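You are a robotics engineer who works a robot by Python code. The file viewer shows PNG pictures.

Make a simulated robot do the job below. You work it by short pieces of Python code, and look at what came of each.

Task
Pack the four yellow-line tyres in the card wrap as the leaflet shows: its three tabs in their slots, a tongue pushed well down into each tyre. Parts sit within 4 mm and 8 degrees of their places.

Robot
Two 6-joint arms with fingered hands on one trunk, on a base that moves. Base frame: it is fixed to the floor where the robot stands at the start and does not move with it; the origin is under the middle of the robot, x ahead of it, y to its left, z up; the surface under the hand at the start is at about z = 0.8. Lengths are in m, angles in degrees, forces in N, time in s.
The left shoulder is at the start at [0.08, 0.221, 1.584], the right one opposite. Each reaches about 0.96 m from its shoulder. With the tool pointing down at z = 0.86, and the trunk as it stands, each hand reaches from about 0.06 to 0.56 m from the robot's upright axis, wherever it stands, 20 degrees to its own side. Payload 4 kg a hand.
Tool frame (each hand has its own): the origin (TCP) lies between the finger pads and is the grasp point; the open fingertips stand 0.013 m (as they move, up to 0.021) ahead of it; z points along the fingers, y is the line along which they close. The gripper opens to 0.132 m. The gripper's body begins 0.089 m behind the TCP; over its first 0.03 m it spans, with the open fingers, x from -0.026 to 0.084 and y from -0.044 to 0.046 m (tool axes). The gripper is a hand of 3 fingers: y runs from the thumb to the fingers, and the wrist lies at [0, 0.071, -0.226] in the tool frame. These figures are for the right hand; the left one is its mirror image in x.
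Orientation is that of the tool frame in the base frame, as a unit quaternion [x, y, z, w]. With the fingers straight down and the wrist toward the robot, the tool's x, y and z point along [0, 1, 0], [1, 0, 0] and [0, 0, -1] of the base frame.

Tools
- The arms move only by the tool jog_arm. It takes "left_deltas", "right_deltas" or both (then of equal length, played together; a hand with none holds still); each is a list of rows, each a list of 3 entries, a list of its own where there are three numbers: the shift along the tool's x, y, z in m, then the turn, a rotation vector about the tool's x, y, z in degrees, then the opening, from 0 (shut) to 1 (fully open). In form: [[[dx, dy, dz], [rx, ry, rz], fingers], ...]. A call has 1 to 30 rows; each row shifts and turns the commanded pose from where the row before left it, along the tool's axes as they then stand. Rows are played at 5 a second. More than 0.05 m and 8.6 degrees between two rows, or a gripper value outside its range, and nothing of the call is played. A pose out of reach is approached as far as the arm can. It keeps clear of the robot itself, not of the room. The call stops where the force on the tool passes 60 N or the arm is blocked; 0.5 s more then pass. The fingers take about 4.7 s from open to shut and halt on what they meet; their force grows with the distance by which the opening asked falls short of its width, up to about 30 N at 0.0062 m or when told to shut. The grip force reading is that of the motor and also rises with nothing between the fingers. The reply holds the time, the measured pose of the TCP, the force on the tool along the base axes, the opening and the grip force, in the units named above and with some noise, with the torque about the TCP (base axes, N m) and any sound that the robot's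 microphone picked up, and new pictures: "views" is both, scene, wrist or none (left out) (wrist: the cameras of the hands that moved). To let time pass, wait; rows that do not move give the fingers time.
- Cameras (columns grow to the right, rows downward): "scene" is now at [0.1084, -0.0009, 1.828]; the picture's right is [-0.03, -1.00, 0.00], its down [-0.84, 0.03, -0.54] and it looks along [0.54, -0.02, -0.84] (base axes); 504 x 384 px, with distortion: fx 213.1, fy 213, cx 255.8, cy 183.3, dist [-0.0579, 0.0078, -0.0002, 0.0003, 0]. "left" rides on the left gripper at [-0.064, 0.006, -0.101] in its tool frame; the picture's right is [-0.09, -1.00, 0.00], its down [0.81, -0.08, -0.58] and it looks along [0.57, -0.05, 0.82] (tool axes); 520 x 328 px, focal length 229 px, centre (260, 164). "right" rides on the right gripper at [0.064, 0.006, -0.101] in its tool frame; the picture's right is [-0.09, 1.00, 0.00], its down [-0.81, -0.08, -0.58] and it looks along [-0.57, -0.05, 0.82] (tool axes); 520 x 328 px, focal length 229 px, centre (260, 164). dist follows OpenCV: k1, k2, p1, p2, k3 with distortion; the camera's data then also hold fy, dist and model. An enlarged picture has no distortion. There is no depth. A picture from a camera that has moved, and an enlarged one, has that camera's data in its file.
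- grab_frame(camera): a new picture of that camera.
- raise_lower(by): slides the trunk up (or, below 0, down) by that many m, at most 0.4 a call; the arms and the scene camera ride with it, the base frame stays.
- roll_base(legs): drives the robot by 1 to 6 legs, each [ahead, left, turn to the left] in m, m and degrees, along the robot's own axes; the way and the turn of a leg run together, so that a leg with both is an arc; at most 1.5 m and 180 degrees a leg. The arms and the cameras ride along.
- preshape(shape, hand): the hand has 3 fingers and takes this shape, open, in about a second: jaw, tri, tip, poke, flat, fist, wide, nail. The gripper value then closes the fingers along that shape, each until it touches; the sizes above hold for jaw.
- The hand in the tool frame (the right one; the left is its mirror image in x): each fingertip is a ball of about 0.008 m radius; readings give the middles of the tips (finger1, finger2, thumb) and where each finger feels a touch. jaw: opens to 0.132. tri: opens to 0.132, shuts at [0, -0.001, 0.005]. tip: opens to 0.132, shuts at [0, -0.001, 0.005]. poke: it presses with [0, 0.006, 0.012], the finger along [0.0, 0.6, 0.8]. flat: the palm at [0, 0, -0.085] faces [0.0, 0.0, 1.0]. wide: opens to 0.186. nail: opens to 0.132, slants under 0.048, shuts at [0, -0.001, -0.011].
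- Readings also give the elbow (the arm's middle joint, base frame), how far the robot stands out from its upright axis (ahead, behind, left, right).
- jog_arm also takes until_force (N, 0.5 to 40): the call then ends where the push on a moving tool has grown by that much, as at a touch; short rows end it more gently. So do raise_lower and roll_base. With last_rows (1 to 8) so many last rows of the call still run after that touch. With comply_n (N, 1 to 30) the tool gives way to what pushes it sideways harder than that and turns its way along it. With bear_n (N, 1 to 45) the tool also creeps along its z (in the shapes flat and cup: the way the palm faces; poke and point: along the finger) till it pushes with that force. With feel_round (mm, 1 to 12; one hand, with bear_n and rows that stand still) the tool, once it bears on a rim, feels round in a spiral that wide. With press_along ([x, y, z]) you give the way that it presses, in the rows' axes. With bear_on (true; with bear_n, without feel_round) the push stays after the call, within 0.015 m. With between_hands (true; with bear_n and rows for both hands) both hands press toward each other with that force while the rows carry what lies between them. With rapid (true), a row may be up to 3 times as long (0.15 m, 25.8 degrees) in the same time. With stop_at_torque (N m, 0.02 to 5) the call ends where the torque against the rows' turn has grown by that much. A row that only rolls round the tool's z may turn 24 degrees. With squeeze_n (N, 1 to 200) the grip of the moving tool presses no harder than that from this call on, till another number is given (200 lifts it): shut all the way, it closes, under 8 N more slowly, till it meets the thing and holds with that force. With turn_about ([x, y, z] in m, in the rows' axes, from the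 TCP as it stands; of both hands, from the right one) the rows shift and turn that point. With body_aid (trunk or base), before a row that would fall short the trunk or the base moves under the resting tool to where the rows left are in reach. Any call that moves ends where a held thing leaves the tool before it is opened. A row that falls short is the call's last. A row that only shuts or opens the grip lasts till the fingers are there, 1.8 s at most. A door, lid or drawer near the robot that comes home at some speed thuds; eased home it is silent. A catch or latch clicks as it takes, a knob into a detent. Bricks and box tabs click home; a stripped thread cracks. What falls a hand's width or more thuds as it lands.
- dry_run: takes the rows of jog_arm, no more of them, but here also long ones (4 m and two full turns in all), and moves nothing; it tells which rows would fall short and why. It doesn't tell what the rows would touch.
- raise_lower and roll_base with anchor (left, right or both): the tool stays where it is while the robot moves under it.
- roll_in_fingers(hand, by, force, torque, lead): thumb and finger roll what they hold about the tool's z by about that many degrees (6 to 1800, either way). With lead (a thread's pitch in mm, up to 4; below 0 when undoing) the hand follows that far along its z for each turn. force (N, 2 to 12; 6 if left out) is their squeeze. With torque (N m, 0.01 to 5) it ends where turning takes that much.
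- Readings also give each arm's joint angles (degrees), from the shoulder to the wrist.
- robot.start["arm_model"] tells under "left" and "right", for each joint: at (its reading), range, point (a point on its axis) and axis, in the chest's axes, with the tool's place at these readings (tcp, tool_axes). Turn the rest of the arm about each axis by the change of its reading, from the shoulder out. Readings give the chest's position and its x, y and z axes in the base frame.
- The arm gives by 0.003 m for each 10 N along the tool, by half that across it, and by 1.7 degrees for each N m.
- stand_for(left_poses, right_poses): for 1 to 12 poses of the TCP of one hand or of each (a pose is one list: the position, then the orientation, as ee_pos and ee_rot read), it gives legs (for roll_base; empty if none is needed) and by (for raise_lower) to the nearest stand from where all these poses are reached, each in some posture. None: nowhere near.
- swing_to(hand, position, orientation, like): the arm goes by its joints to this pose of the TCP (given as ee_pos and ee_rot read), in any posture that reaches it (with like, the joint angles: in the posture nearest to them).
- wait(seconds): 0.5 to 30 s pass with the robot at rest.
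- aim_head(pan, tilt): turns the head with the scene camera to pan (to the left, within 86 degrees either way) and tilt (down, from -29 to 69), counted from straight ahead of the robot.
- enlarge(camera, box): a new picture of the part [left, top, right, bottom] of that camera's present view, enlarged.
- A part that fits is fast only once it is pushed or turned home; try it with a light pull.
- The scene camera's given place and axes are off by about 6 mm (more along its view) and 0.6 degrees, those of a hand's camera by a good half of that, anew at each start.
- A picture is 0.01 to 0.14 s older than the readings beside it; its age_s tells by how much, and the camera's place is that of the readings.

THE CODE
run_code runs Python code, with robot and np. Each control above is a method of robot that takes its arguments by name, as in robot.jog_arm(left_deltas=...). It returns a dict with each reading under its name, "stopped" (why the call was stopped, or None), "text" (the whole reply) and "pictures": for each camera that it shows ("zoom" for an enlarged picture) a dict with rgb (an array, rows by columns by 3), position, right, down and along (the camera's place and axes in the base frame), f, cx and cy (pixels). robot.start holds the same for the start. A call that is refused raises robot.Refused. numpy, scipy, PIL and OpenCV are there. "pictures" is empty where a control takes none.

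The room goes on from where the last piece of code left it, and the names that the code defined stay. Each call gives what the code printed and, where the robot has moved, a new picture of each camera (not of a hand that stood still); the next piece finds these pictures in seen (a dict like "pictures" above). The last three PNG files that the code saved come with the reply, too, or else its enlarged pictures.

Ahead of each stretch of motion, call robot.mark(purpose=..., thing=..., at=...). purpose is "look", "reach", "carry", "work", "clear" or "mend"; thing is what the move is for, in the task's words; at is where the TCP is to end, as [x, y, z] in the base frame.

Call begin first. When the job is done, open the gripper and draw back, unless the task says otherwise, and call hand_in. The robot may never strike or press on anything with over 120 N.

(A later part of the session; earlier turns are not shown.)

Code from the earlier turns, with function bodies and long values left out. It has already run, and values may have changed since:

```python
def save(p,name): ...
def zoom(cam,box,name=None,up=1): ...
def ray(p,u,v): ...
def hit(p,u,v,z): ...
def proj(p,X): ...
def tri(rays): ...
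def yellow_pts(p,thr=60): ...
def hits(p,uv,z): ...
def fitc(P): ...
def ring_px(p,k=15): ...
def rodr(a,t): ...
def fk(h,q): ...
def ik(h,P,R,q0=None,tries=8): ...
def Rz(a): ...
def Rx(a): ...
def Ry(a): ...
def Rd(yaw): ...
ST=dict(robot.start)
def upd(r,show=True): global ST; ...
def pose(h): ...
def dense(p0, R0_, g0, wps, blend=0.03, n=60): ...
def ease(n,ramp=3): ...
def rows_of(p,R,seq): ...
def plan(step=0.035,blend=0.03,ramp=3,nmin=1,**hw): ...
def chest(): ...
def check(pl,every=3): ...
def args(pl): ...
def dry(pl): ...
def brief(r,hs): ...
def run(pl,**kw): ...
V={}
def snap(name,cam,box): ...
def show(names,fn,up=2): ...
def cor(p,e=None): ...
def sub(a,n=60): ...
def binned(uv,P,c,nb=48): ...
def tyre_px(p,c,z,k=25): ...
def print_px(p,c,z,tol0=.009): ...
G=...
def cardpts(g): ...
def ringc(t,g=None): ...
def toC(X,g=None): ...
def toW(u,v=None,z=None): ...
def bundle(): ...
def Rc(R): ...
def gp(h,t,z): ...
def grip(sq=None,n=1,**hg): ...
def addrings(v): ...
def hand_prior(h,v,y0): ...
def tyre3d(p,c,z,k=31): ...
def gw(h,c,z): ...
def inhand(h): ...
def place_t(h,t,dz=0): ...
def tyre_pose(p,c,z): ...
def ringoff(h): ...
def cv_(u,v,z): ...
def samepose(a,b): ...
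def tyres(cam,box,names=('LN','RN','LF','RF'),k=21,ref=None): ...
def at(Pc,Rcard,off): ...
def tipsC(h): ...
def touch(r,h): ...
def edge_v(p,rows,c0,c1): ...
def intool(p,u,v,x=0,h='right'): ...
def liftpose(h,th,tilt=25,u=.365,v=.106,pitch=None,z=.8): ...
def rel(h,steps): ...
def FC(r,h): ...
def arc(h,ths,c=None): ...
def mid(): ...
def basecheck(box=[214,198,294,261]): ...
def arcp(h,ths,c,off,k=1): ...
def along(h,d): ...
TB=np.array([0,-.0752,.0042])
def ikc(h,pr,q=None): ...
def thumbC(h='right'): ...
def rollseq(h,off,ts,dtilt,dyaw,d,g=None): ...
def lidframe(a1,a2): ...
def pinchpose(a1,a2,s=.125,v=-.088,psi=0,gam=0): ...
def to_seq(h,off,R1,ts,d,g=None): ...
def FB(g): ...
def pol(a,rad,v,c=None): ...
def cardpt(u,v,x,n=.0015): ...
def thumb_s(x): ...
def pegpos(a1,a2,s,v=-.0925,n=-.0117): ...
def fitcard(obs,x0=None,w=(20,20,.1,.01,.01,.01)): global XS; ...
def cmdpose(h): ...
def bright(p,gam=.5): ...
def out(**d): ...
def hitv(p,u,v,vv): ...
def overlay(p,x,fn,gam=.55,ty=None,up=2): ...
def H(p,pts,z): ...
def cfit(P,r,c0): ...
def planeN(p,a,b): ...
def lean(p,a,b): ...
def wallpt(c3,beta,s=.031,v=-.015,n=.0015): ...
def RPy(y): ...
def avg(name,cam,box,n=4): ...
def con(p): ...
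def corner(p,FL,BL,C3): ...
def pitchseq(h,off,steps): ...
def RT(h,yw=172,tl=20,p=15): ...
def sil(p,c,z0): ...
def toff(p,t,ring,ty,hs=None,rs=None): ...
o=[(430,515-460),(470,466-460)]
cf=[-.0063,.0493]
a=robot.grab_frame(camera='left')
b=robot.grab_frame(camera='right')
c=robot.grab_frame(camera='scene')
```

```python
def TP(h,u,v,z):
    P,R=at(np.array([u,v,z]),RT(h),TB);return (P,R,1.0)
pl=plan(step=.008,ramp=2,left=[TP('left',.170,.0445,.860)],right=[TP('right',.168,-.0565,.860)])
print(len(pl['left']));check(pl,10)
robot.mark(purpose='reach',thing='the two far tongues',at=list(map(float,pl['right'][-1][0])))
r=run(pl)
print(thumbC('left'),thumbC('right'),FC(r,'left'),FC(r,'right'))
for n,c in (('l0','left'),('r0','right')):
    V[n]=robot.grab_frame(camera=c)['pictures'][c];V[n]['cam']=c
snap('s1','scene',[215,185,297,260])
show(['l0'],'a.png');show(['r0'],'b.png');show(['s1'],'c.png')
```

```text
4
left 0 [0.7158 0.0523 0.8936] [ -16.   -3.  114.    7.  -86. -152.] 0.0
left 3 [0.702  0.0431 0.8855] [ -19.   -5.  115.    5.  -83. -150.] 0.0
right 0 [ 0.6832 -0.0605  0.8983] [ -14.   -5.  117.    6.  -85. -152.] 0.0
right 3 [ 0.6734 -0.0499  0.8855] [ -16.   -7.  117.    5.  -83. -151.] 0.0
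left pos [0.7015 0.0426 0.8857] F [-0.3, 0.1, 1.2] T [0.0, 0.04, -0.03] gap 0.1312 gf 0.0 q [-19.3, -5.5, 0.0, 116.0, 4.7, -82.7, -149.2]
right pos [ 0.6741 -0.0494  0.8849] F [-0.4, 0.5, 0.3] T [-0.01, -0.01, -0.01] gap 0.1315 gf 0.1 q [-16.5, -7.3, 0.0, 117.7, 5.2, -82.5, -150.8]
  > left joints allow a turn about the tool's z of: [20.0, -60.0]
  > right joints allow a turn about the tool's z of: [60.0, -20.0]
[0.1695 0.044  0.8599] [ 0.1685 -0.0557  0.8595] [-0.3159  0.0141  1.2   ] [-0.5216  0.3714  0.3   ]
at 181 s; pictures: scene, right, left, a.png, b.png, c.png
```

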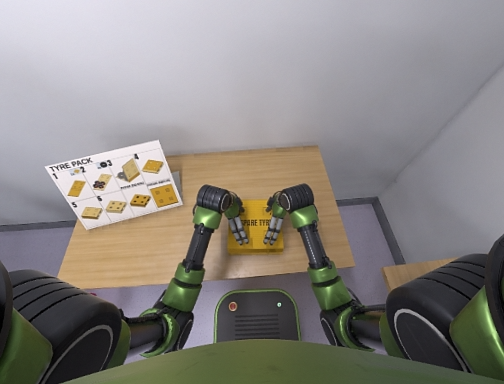

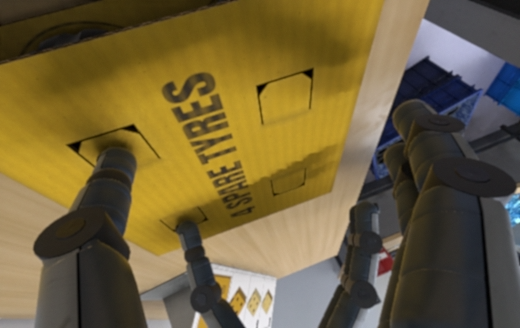

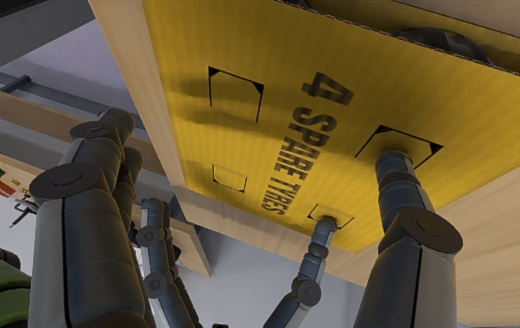

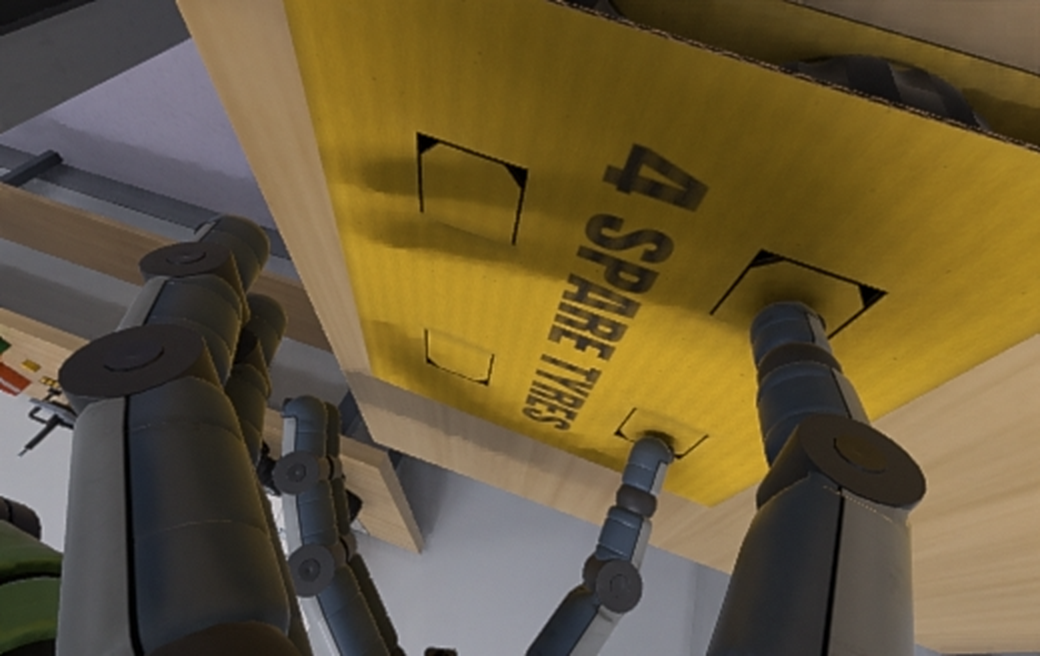

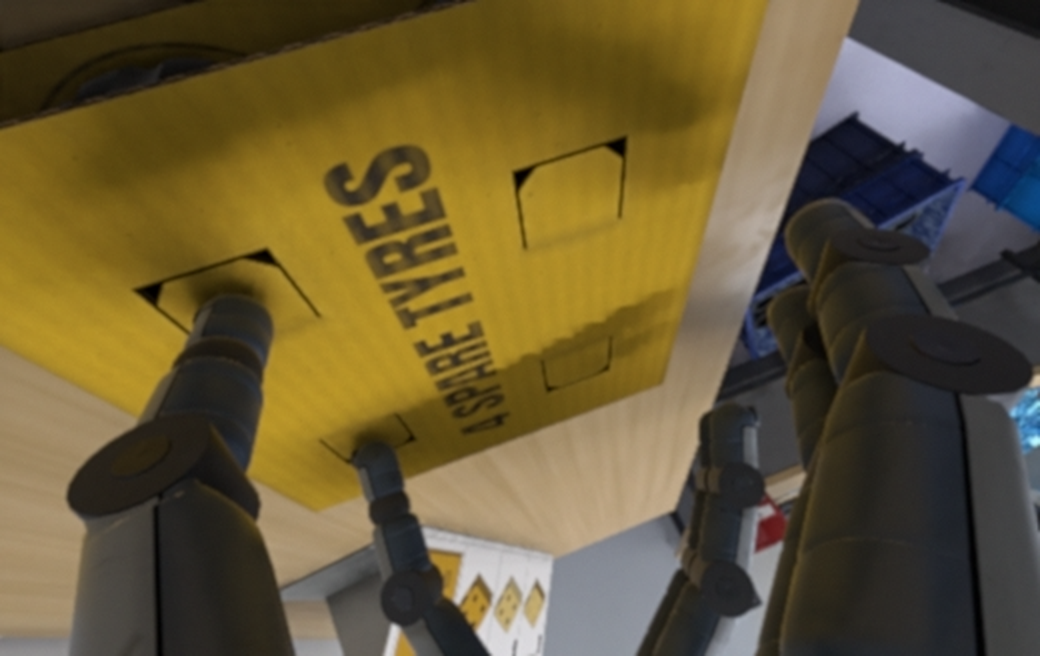

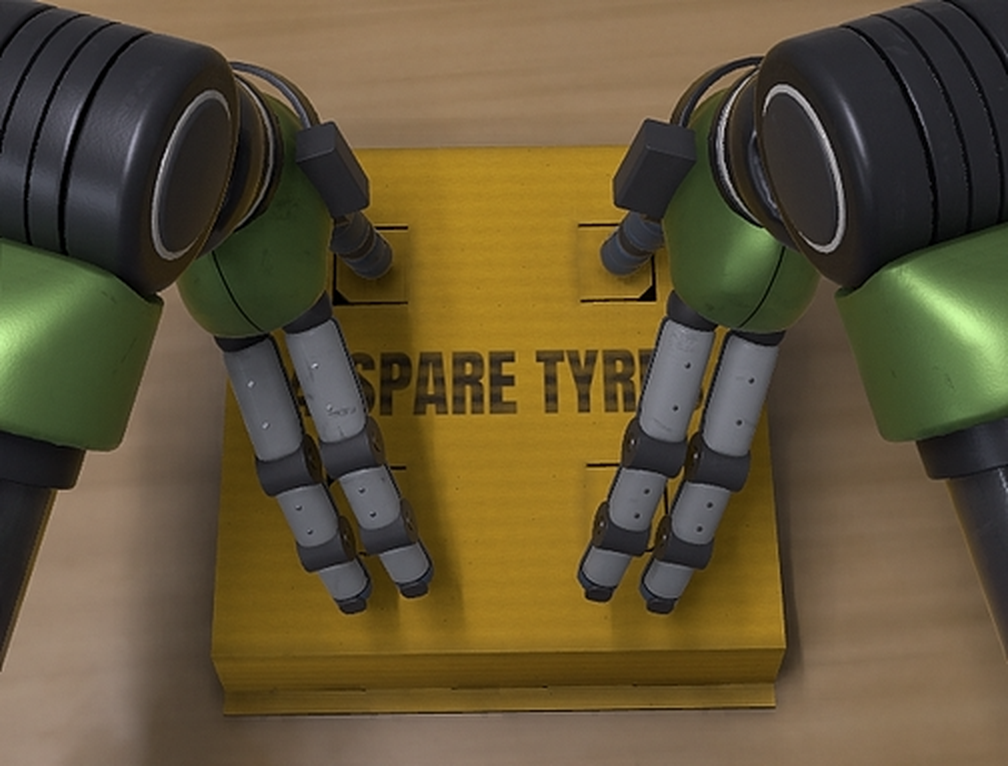

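```python
HL,HR=.0300,-.0395
def tong(h,u,pts):
    s=1 if h=='left' else -1;hv=HL if h=='left' else HR
    return [TP(h,u+du,hv+s*d,.847-dep) for du,d,dep in pts]
path=[(0,.015,0.0),(-.0005,.0135,.011),(-.001,.0095,.0195)]
pl=plan(step=.005,ramp=2,blend=.006,left=tong('left',.1695,path),right=tong('right',.1685,path))
print(len(pl['left']));check(pl,10)
robot.mark(purpose='work',thing='the two far tongues',at=list(map(float,pl['right'][-1][0])))
r=run(pl,until_force=9)
print(r['stopped'],thumbC('left'),thumbC('right'),FC(r,'left'),FC(r,'right'),touch(r,'left'),touch(r,'right'))
for n,c in (('l0','left'),('r0','right')):
    V[n]=robot.grab_frame(camera=c)['pictures'][c];V[n]['cam']=c
snap('s2','scene',[215,185,297,260])
show(['l0'],'a.png');show(['r0'],'b.png');show(['s2'],'c.png')
```

```text
8
left 0 [0.7015 0.0428 0.8833] [ -19.   -5.  115.    5.  -82. -150.] 0.0
left 7 [0.6992 0.0387 0.853 ] [ -20.   -6.  111.    5.  -77. -149.] 0.0
right 0 [ 0.6742 -0.0492  0.8826] [ -17.   -7.  116.    5.  -82. -151.] 0.0
right 7 [ 0.675  -0.0426  0.853 ] [ -18.   -7.  112.    5.  -77. -150.] 0.0
left pos [0.6998 0.0381 0.8522] F [1.4, 1.1, 0.7] T [0.03, -0.07, 0.11] gap 0.1315 gf 0.0 q [-20.3, -6.7, 0.0, 111.8, 3.9, -76.7, -148.6]
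right pos [ 0.6749 -0.0425  0.8529] F [-0.5, -1.8, 0.2] T [-0.04, -0.11, -0.1] gap 0.1307 gf 0.0 q [-17.5, -8.2, 0.0, 113.2, 4.8, -76.7, -149.6]
  > left_touch: [-, -, [0.0071, -0.0748, 0.0069]]
  > right_touch: [-, -, [-0.007, -0.0738, 0.007]]
  > left joints allow a turn about the tool's z of: [20.0, -60.0]
  > right joints allow a turn about the tool's z of: [60.0, -20.0]
None [0.1695 0.0394 0.8273] [ 0.1674 -0.0493  0.8275] [1.0454 1.4412 0.7   ] [ 0.0118 -1.8681  0.2   ] [None, None, [0.0071, -0.0748, 0.0069]] [None, None, [-0.007, -0.0738, 0.007]]
at 183 s; pictures: scene, right, left, a.png, b.png, c.png
```

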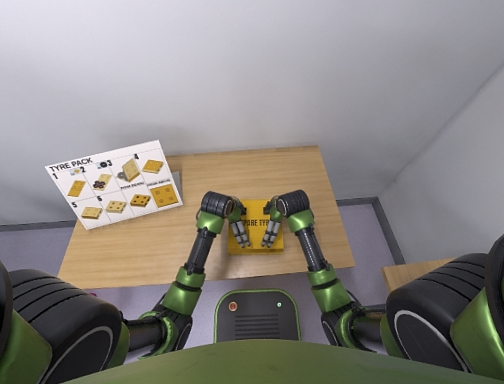

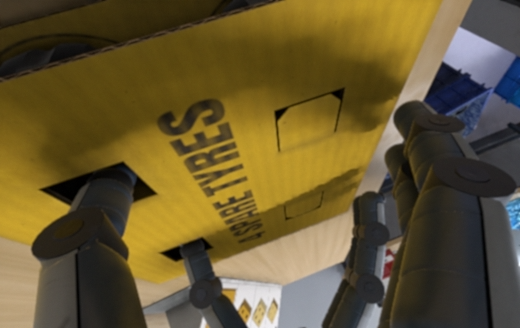

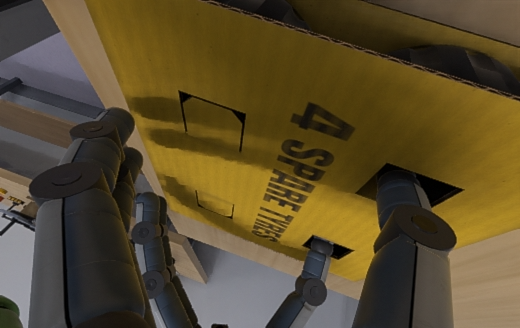

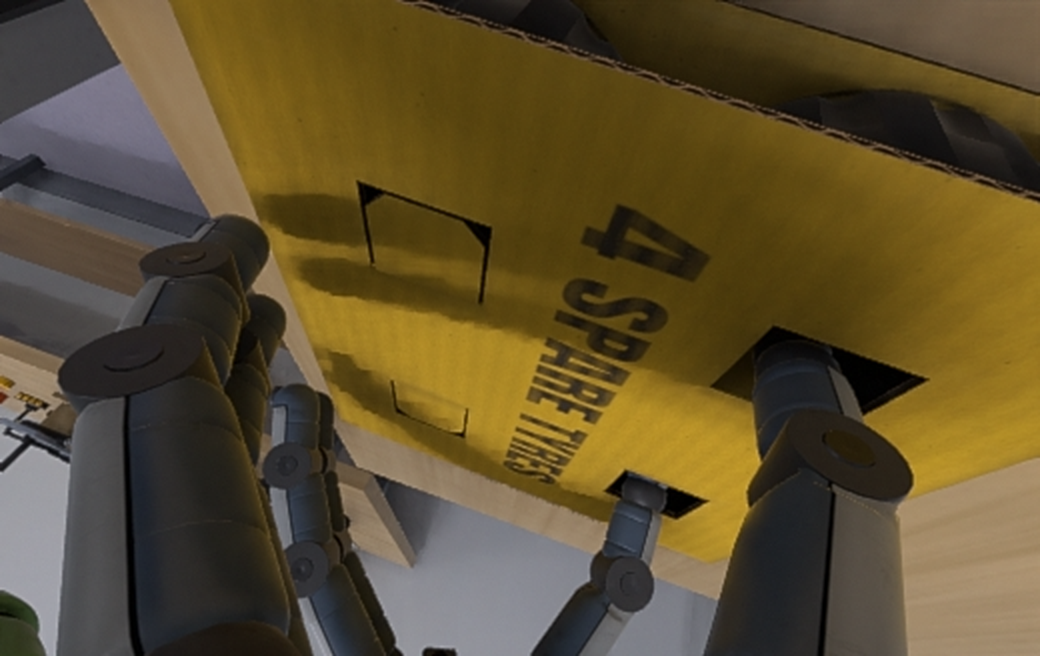

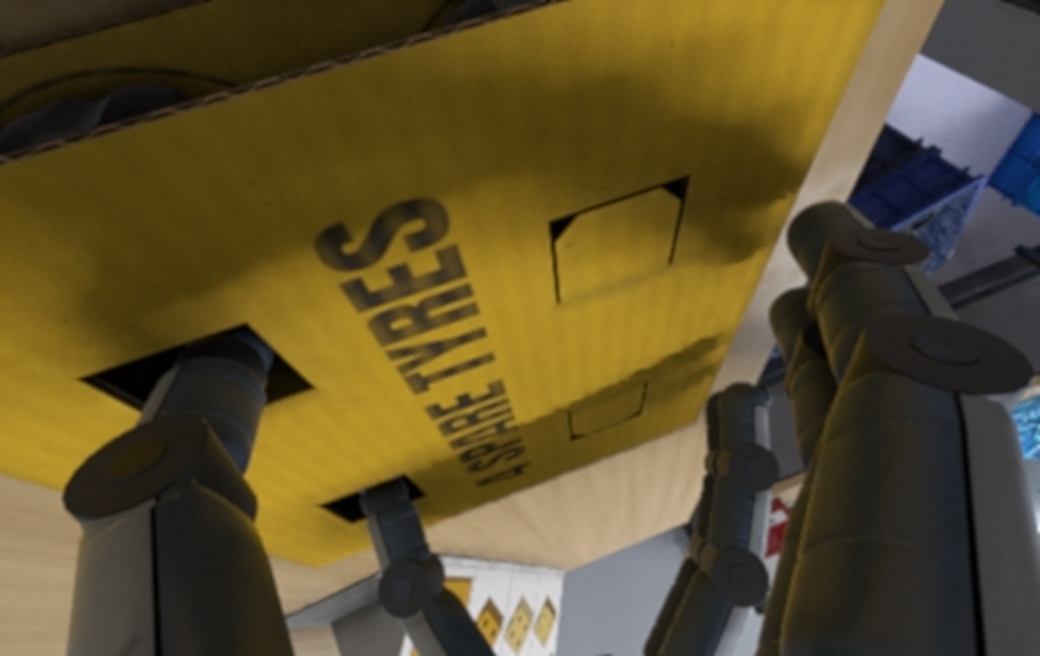

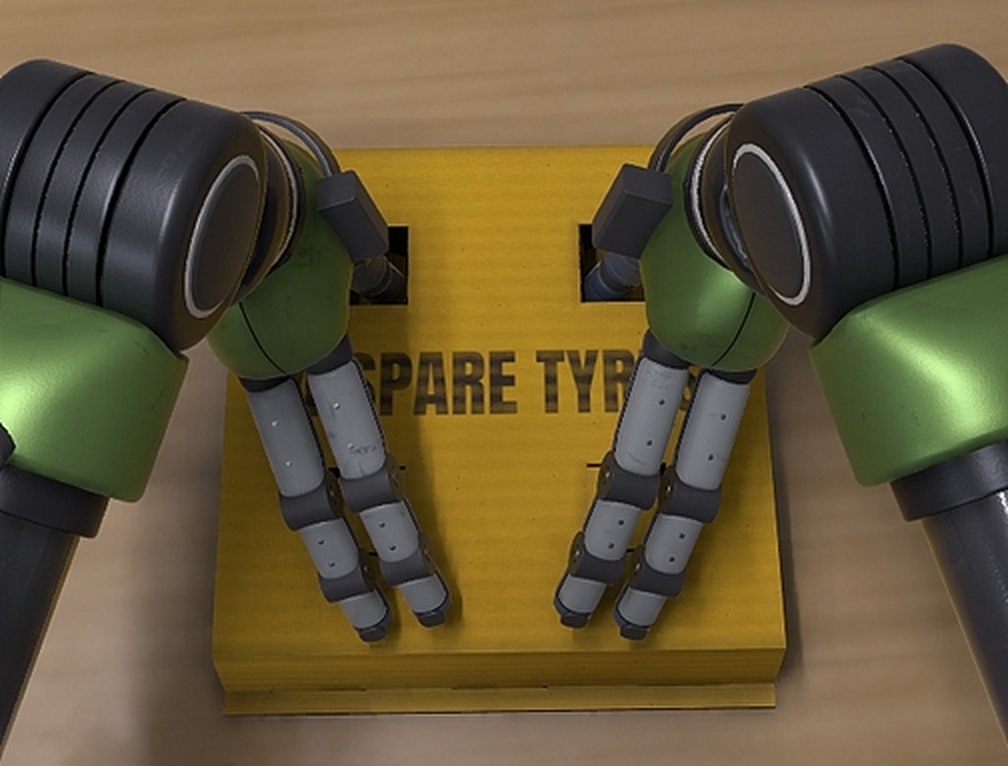

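```python
def tang(r,h):
    t=touch(r,h)
    if not t or t[2] is None:return None
    P,R=pose(h);n=Rz(G['hd']).T@R@(np.array(t[2])-np.array(r[h+'_fingertips'][2]));s=1 if h=='left' else -1
    return n,np.degrees(np.arctan2(-s*n[1],-n[2]))
for h in ('left','right'):print(h,r[h+'_fingertips'],tang(r,h),tipsC(h)[2])
avg('rf1','right',[0,0,150,95],4);avg('lf1','left',[370,10,520,105],4)
avg('s3','scene',[236,196,276,216],4)
show([bright(V['rf1'],.55)],'a.png');show([bright(V['lf1'],.55)],'b.png');show([bright(V['s3'],.5)],'c.png')
```

```text
left [[-0.0127, 0.0744, 0.005], [0.0113, 0.0739, 0.005], [-0.0006, -0.0749, 0.0042]] (array([ 0.0003, -0.0082, -0.0001]), np.float64(89.46835266056121)) [0.1691 0.04   0.8272]
right [[0.0115, 0.0739, 0.0052], [-0.0108, 0.0753, 0.0044], [0.0006, -0.0737, 0.0036]] (array([ 0.0003,  0.0083, -0.0008]), np.float64(84.69484570207034)) [ 0.166  -0.05    0.8283]
at 183 s; pictures: a.png, b.png, c.png
```

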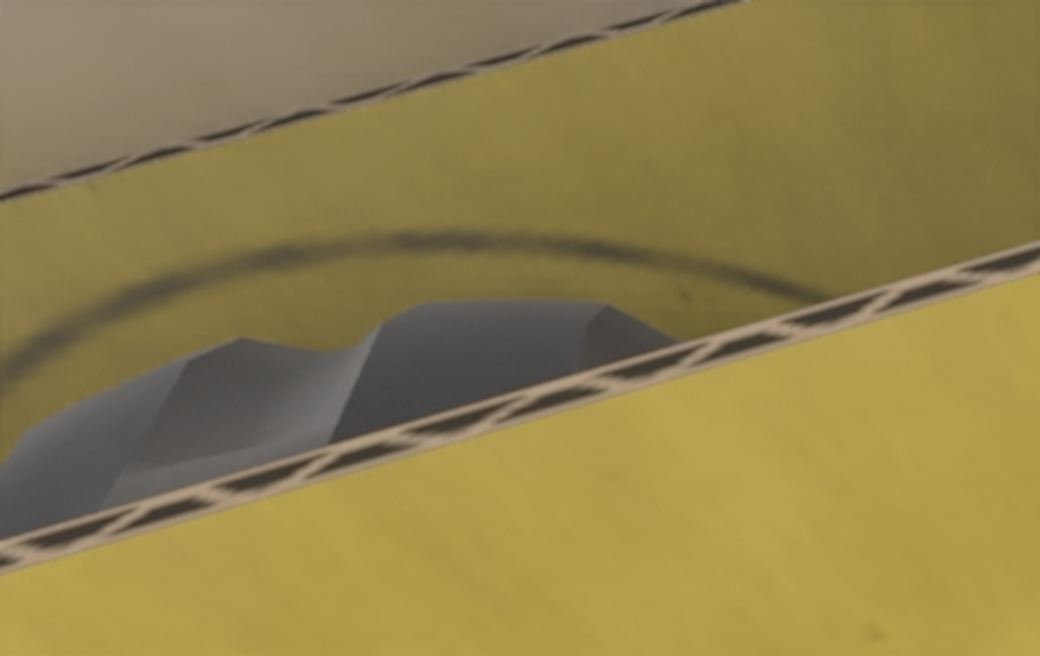

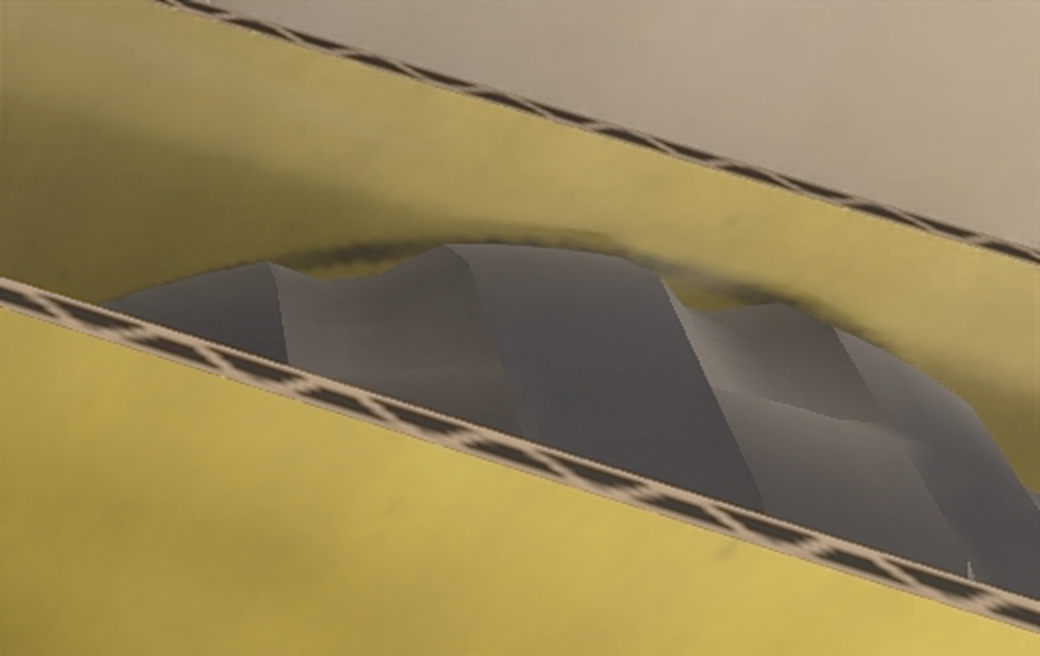

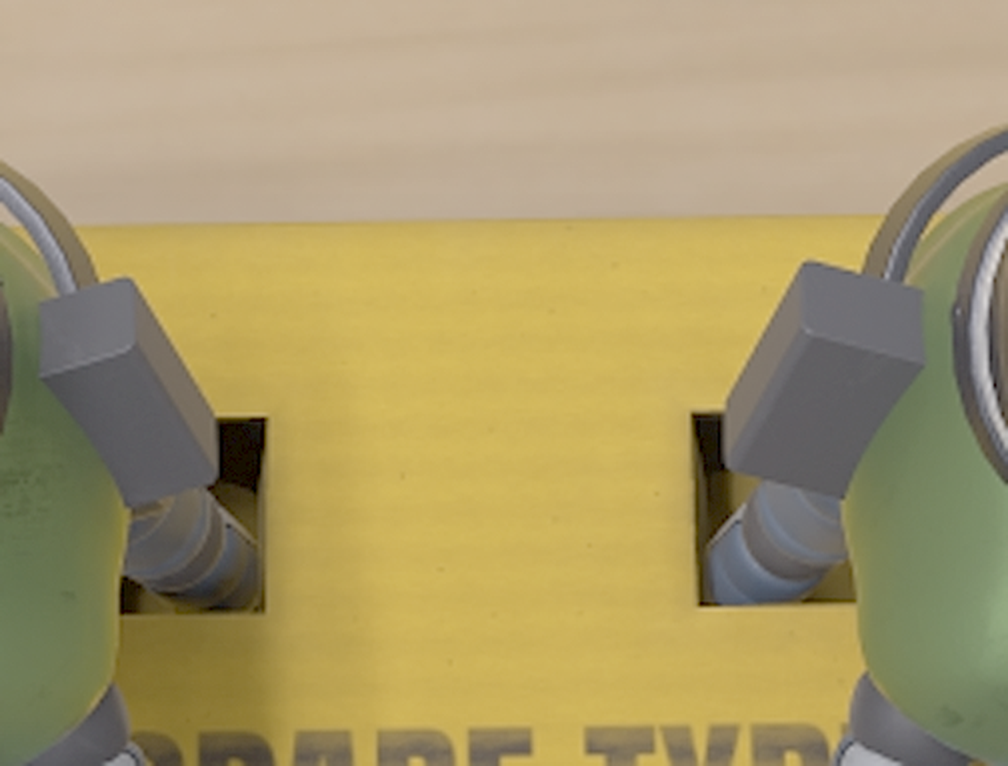

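```python
try:
    toff(V['rf1'],'RF',[(10,370),(130,297),(280,257),(450,240),(600,250),(720,272),(810,297)],[(22,437),(240,338),(425,302),(608,304)])
    toff(V['lf1'],'LF',[(290,266),(380,250),(480,238),(600,244),(700,282),(770,297),(860,337)],[(110,298),(270,262),(447,244),(625,259),(778,303),(970,403)])
except Exception as e: print(e)
```

```text
RF ring [ 0.1699 -0.0572] off [-2.0498  2.316 ] res 0.13 0.15 radial [(-76, np.float64(-2.7)), (-93, np.float64(-2.4)), (-104, np.float64(-1.7)), (-115, np.float64(-1.3))]
LF ring [0.1737 0.0445] off [-2.7815  1.0939] res 0.52 0.41 radial [(130, np.float64(2.9)), (120, np.float64(2.3)), (110, np.float64(1.9)), (99, np.float64(1.3)), (88, np.float64(0.6)), (72, np.float64(0.6))]
at 183 s; pictures: none, as the robot has not moved
```

```python
print(G)
pl=plan(step=.002,ramp=1,left=rel('left',[(0,-.003,-.0003)]),right=rel('right',[(0,.0038,-.0005)]))
print(len(pl['left']))
robot.mark(purpose='work',thing='the two far tongues',at=list(map(float,pl['right'][-1][0])))
r=run(pl,until_force=6)
for h in ('left','right'):print(h,thumbC(h),FC(r,h),tang(r,h),tipsC(h)[2])
avg('rf2','right',[0,0,150,95],4);avg('lf2','left',[370,10,520,105],4)
avg('s4','scene',[236,196,276,216],4)
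show([bright(V['rf2'],.55)],'a.png');show([bright(V['lf2'],.55)],'b.png');show([bright(V['s4'],.5)],'c.png')
```

```text
{'ox': np.float64(0.5949591472189981), 'oy': np.float64(0.029229456558355193), 'hd': np.float64(-15.886862393748332), 'zc': np.float64(0.803720745375631), 'zt': np.float64(0.8428474977118677), 'W': np.float64(0.10588361752563984), 'L': np.float64(0.5158582025114221), 'ta': np.float64(0.3173244065103472), 'tb': np.float64(0.4193297756573356), 'hw': np.float64(0.017169221435806487), 'vo': np.float64(0.06515352351558612), 'ra': np.float64(0.06361192305512924), 'rb': np.float64(0.16555729707360306), 'rv': np.float64(0.05198449371216983), 'rr': np.float64(0.048337298693382845), 'ry': np.float64(0.040165197390014416), 'xRN': np.float64(0.7154000559223388), 'yRN': np.float64(-0.2252242483567726), 'xRF': np.float64(0.9566121567071392), 'yRF': np.float64(-0.3061777774199477), 'xLF': np.float64(1.0000955265567986), 'yLF': np.float64(0.09937986504029238), 'xLN': np.float64(0.7133170230431022), 'yLN': np.float64(0.32955063587697664)}
2
left pos [0.6986 0.0361 0.8538] F [1.0, 1.3, -0.1] T [0.05, -0.05, 0.11] gap 0.1315 gf 0.1 q [-20.7, -6.5, 0.0, 111.6, 3.7, -76.6, -148.1]
right pos [ 0.6753 -0.0384  0.8544] F [0.4, -2.5, 1.1] T [-0.02, -0.08, -0.08] gap 0.1319 gf 0.0 q [-18.0, -8.1, 0.0, 113.0, 4.5, -76.7, -149.0]
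  > left_touch: [-, -, [0.0071, -0.0758, 0.0065]]
  > right_touch: [-, -, [-0.0076, -0.0744, 0.0066]]
  > left joints allow a turn about the tool's z of: [20.0, -60.0]
  > right joints allow a turn about the tool's z of: [60.0, -20.0]
left [0.1688 0.0372 0.8288] [ 0.6059  1.5241 -0.1   ] (array([ 0.0013, -0.008 , -0.    ]), np.float64(89.98137058532366)) [0.1684 0.0378 0.8287]
right [ 0.1667 -0.0454  0.829 ] [ 1.0691 -2.295   1.1   ] (array([0.0004, 0.0081, 0.0009]), np.float64(96.27729983126457)) [ 0.166  -0.0454  0.8286]
at 184 s; pictures: scene, right, a.png, b.png, c.png
```

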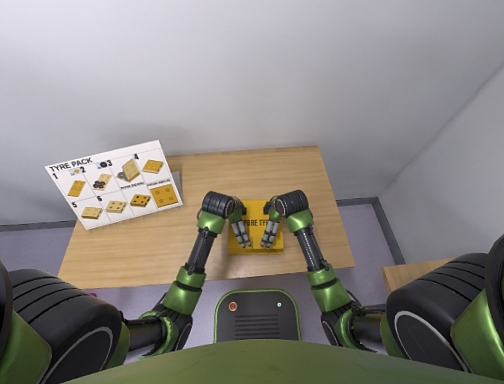

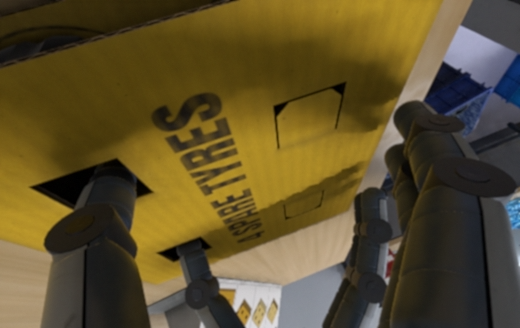

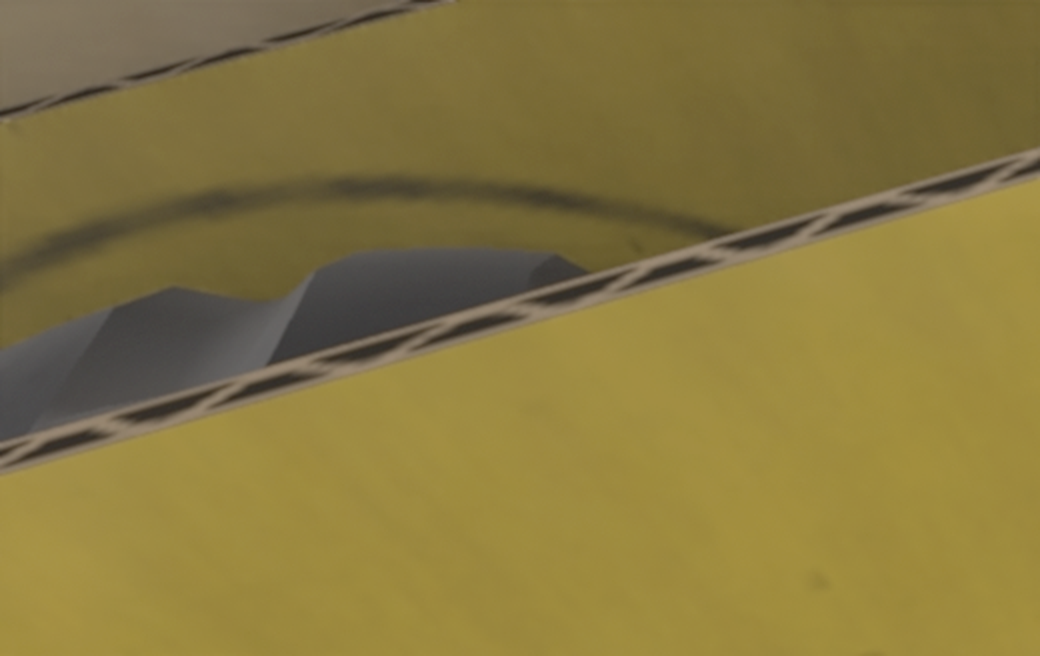

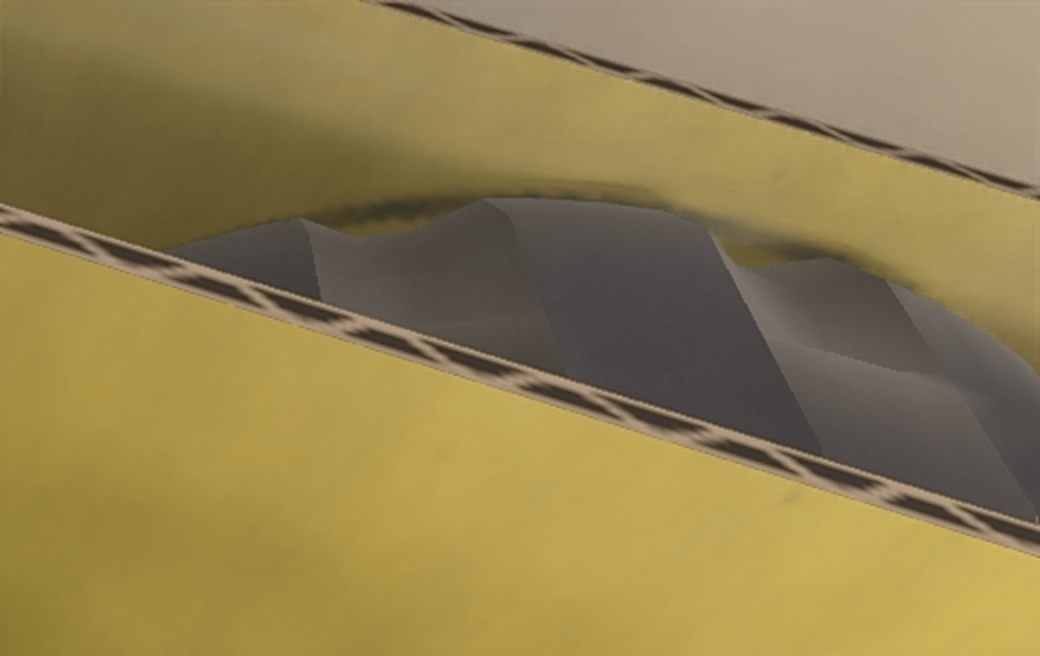

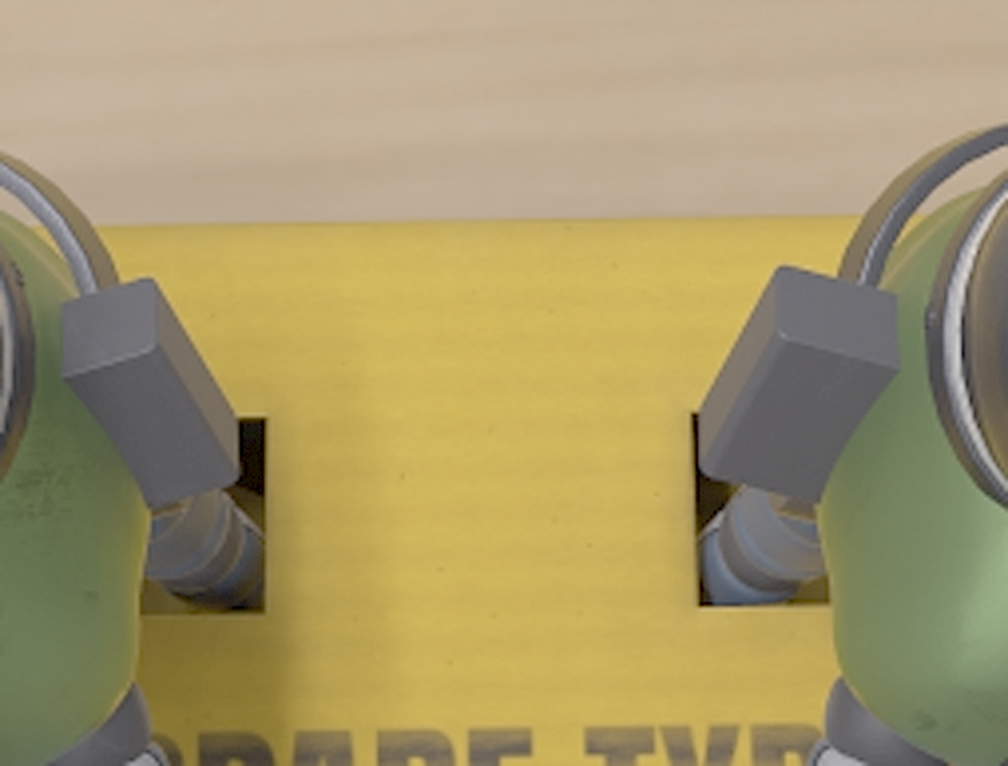

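```python
toff(V['rf2'],'RF',[(10,272),(70,241),(220,200),(380,186),(550,198),(650,213),(720,233)],[(175,287),(365,250),(555,254)])
toff(V['lf2'],'LF',[(320,221),(400,207),(520,193),(640,198),(740,238),(810,251),(900,285)],[(170,246),(300,218),(485,198),(670,213),(830,257),(1030,361)])
print(H(V['rf1'],[(685,292)],.803),H(V['rf2'],[(635,247)],.803),H(V['rf1'],[(240,338),(608,304)],.8093),H(V['rf2'],[(175,287),(555,254)],.8093))
print(H(V['lf1'],[(270,262),(447,244)],.8093),H(V['lf2'],[(300,218),(485,198)],.8093))
```

```text
RF ring [ 0.1701 -0.0577] off [-2.2589  2.5358] res 0.1 0.11 radial [(-93, np.float64(-2.5)), (-104, np.float64(-1.8)), (-115, np.float64(-1.5))]
LF ring [0.1737 0.0438] off [-2.4716  1.1027] res 0.63 0.45 radial [(128, np.float64(2.7)), (120, np.float64(2.2)), (109, np.float64(1.8)), (98, np.float64(1.2)), (88, np.float64(0.6)), (72, np.float64(0.7))]
[[ 0.1471 -0.0978]] [[ 0.1478 -0.0982]] [[ 0.1673 -0.104 ]
 [ 0.1491 -0.1005]] [[ 0.1676 -0.1044]
 [ 0.1496 -0.101 ]]
[[0.1475 0.0889]
 [0.1561 0.0926]] [[0.1475 0.0881]
 [0.1563 0.0918]]
at 184 s; pictures: none, as the robot has not moved
```

```python
Lp=[(.169,.0360,.8280),(.169,.0352,.8275),(.169,.0352,.8275),(.1695,.038,.831),(.170,.042,.840),(.170,.0445,.852),(.169,.045,.865),(.159,.045,.874),(.138,.0455,.878),(.113,.046,.878),(.090,.046,.876),(.075,.046,.871),(.0695,.046,.865),(.0685,.046,.860)]
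Rp=[(.1667,-.0454,.829),(.1667,-.0454,.829),(.1667,-.0454,.829),(.1675,-.048,.832),(.1685,-.0515,.840),(.169,-.054,.852),(.168,-.0545,.865),(.158,-.0545,.874),(.137,-.054,.878),(.112,-.054,.878),(.089,-.0535,.876),(.074,-.053,.871),(.0685,-.053,.865),(.0675,-.053,.860)]
pl={'left':[TP('left',*p) for p in Lp],'right':[TP('right',*p) for p in Rp]}
check(pl,20)
print(robot.dry_run(**args(pl))['text'][:400])
robot.mark(purpose='reach',thing='the two near tongues',at=list(map(float,pl['right'][-1][0])))
r=run(pl)
for h in ('left','right'):print(h,thumbC(h),FC(r,h),tang(r,h),tipsC(h)[2])
avg('s5','scene',[215,185,297,260],3)
avg('s6','scene',[236,196,276,216],4)
show(['s5'],'b.png');show([bright(V['s6'],.5)],'c.png')
```

```text
left 0 [0.6987 0.0352 0.8535] [ -20.   -6.  111.    4.  -77. -149.] 0.0
left 13 [0.6048 0.0723 0.8855] [ -26.  -20.  128.    2.  -80. -143.] 0.0
right 0 [ 0.6752 -0.0389  0.8545] [ -18.   -7.  112.    5.  -77. -149.] 0.0
right 13 [ 0.5777 -0.019   0.8855] [ -24.  -21.  129.    2.  -80. -143.] 0.0
every row is in reach
left fingertips at the last pose, as now bent (base frame): [[0.536, 0.099, 0.897], [0.533, 0.076, 0.904], [0.674, 0.054, 0.858]]
right fingertips at the last pose, as now bent (base frame): [[0.506, -0.007, 0.897], [0.514, 0.015, 0.905], [0.646, -0.041, 0.857]]
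left pos [0.604  0.0732 0.8846] F [0.4, -0.4, 0.0] T [-0.01, 0.0, -0.02] gap 0.1312 gf 0.0 q [-26.0, -20.5, 0.0, 128.7, 2.0, -80.0, -143.1]
right pos [ 0.5776 -0.0204  0.8843] F [0.8, -0.2, 0.4] T [-0.02, -0.06, 0.01] gap 0.1319 gf 0.1 q [-24.1, -22.0, 0.0, 129.7, 1.9, -79.3, -143.7]
  > right_touch: [-, -, [0.0055, -0.0844, 0.0101]]
  > left joints allow a turn about the tool's z of: [20.0, -50.0]
  > right joints allow a turn about the tool's z of: [50.0, -20.0]
left [0.0674 0.0461 0.8587] [ 0.4942 -0.2752  0.    ] None [0.067  0.0467 0.8586]
right [ 0.0678 -0.0539  0.8588] [0.8242 0.0266 0.4   ] (array([ 0.0073, -0.0036, -0.0097]), np.float64(-20.344990415039135)) [ 0.067  -0.0539  0.8588]
at 187 s; pictures: scene, right, left, b.png, c.png
```

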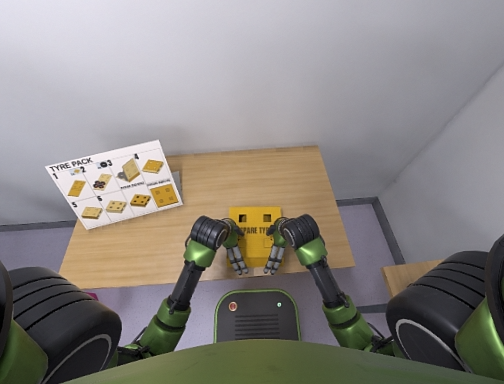

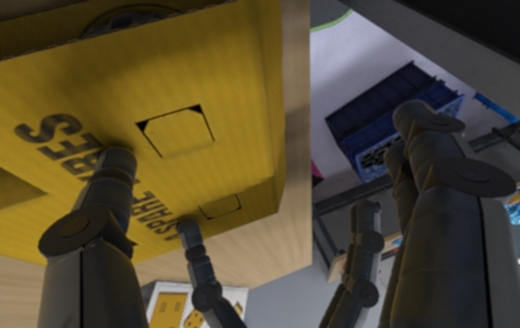

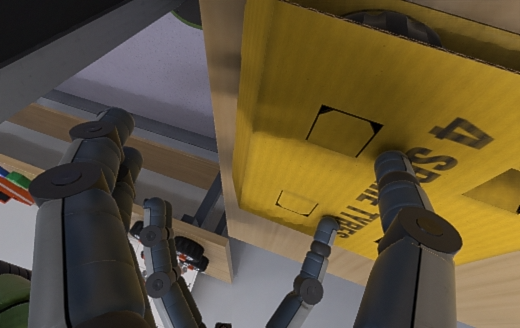

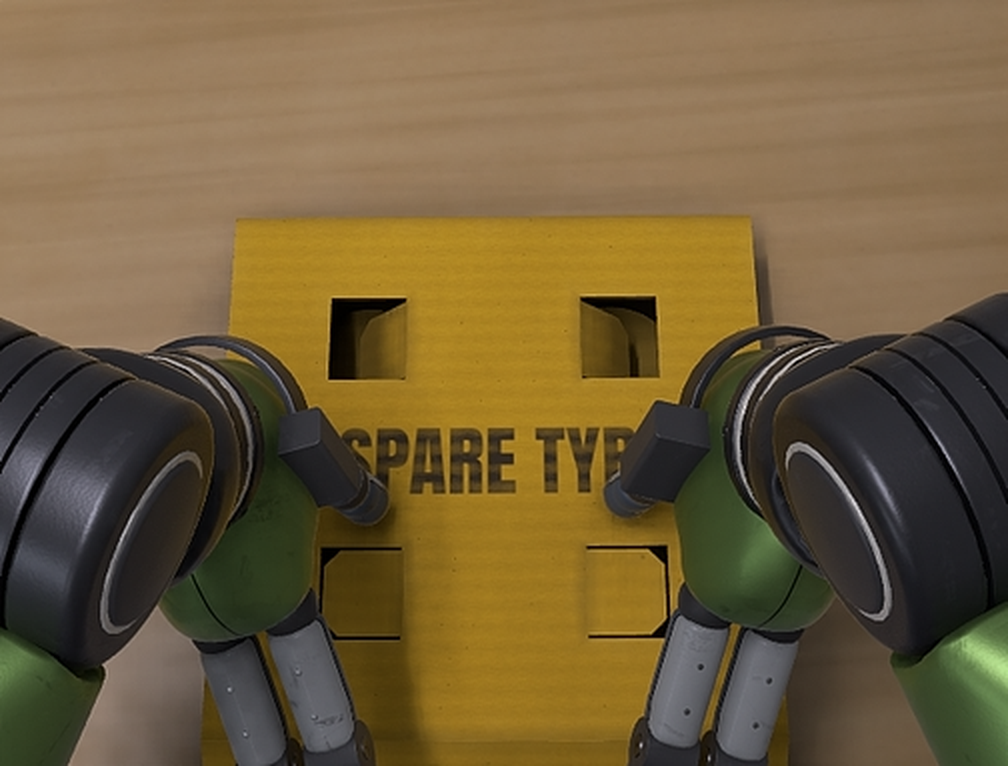

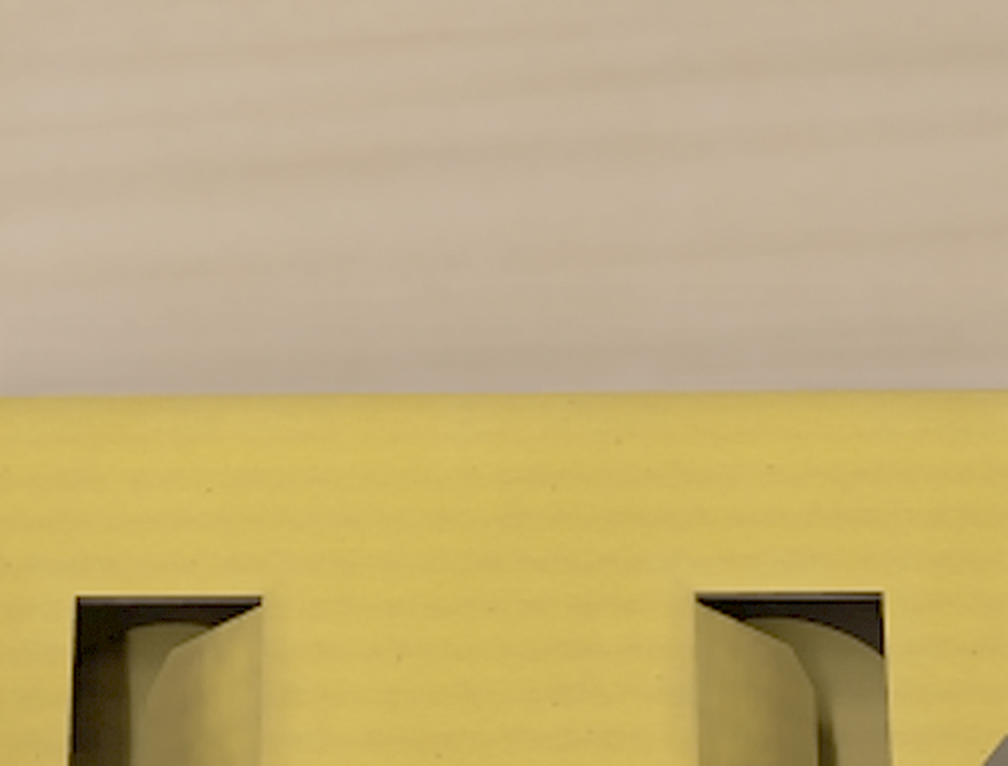

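```python
print(r['text'])
avg('s7','scene',[236,206,276,226],6)
avg('lf','scene',[100,170,190,225],4)
avg('s8','scene',[210,200,302,285],3)
show([bright(V['s7'],.5)],'a.png');show(['lf'],'b.png');show(['s8'],'c.png')
```

```text
time_s: 187.1
left_ee_pos: [0.604, 0.0732, 0.8846]
left_ee_rot: [-0.622, 0.752, 0.015, -0.218]
left_contact_force: [0.4, -0.4, 0.0]
left_ft_torque: [-0.01, 0.0, -0.02]
left_finger_gap: 0.1312
left_gripper_force: 0.0
left_shape: nail
left_fingertips: [[-0.0127, 0.0744, 0.005], [0.0113, 0.0739, 0.005], [-0.0006, -0.0749, 0.0042]]
left_joint angles: [-26.0, -20.5, 0.0, 128.7, 2.0, -80.0, -143.1]
left_elbow: [0.3617, 0.3686, 1.038]
right_ee_pos: [0.5776, -0.0204, 0.8843]
right_ee_rot: [-0.554, 0.804, 0.21, 0.045]
right_contact_force: [0.8, -0.2, 0.4]
right_ft_torque: [-0.02, -0.06, 0.01]
right_finger_gap: 0.1319
right_gripper_force: 0.1
right_shape: jaw
right_fingertips: [[0.0115, 0.0739, 0.0052], [-0.0108, 0.0753, 0.0044], [0.0001, -0.0745, 0.0044]]
right_touch: [-, -, [0.0055, -0.0844, 0.0101]]
right_joint angles: [-24.1, -22.0, 0.0, 129.7, 1.9, -79.3, -143.7]
right_elbow: [0.2205, -0.1368, 1.0432]
left joints allow a turn about the tool's z of: [20.0, -50.0]
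right joints allow a turn about the tool's z of: [50.0, -20.0]
trunk travel left (down, up): [-0.656, 0.184]
robot x, y, heading: [0.2999, 0.1116, -15.1]
stands out: [0.389, 0.29, 0.333, 0.333]
chest position: [0.3013, 0.1115, 1.4034]
chest axes: [[0.9655, -0.2605, -0.0008], [0.2605, 0.9655, 0.0], [0.0007, -0.0002, 1.0]]
head pan, tilt: [-1.8, 57.4]
at 187 s; pictures: a.png, b.png, c.png
```

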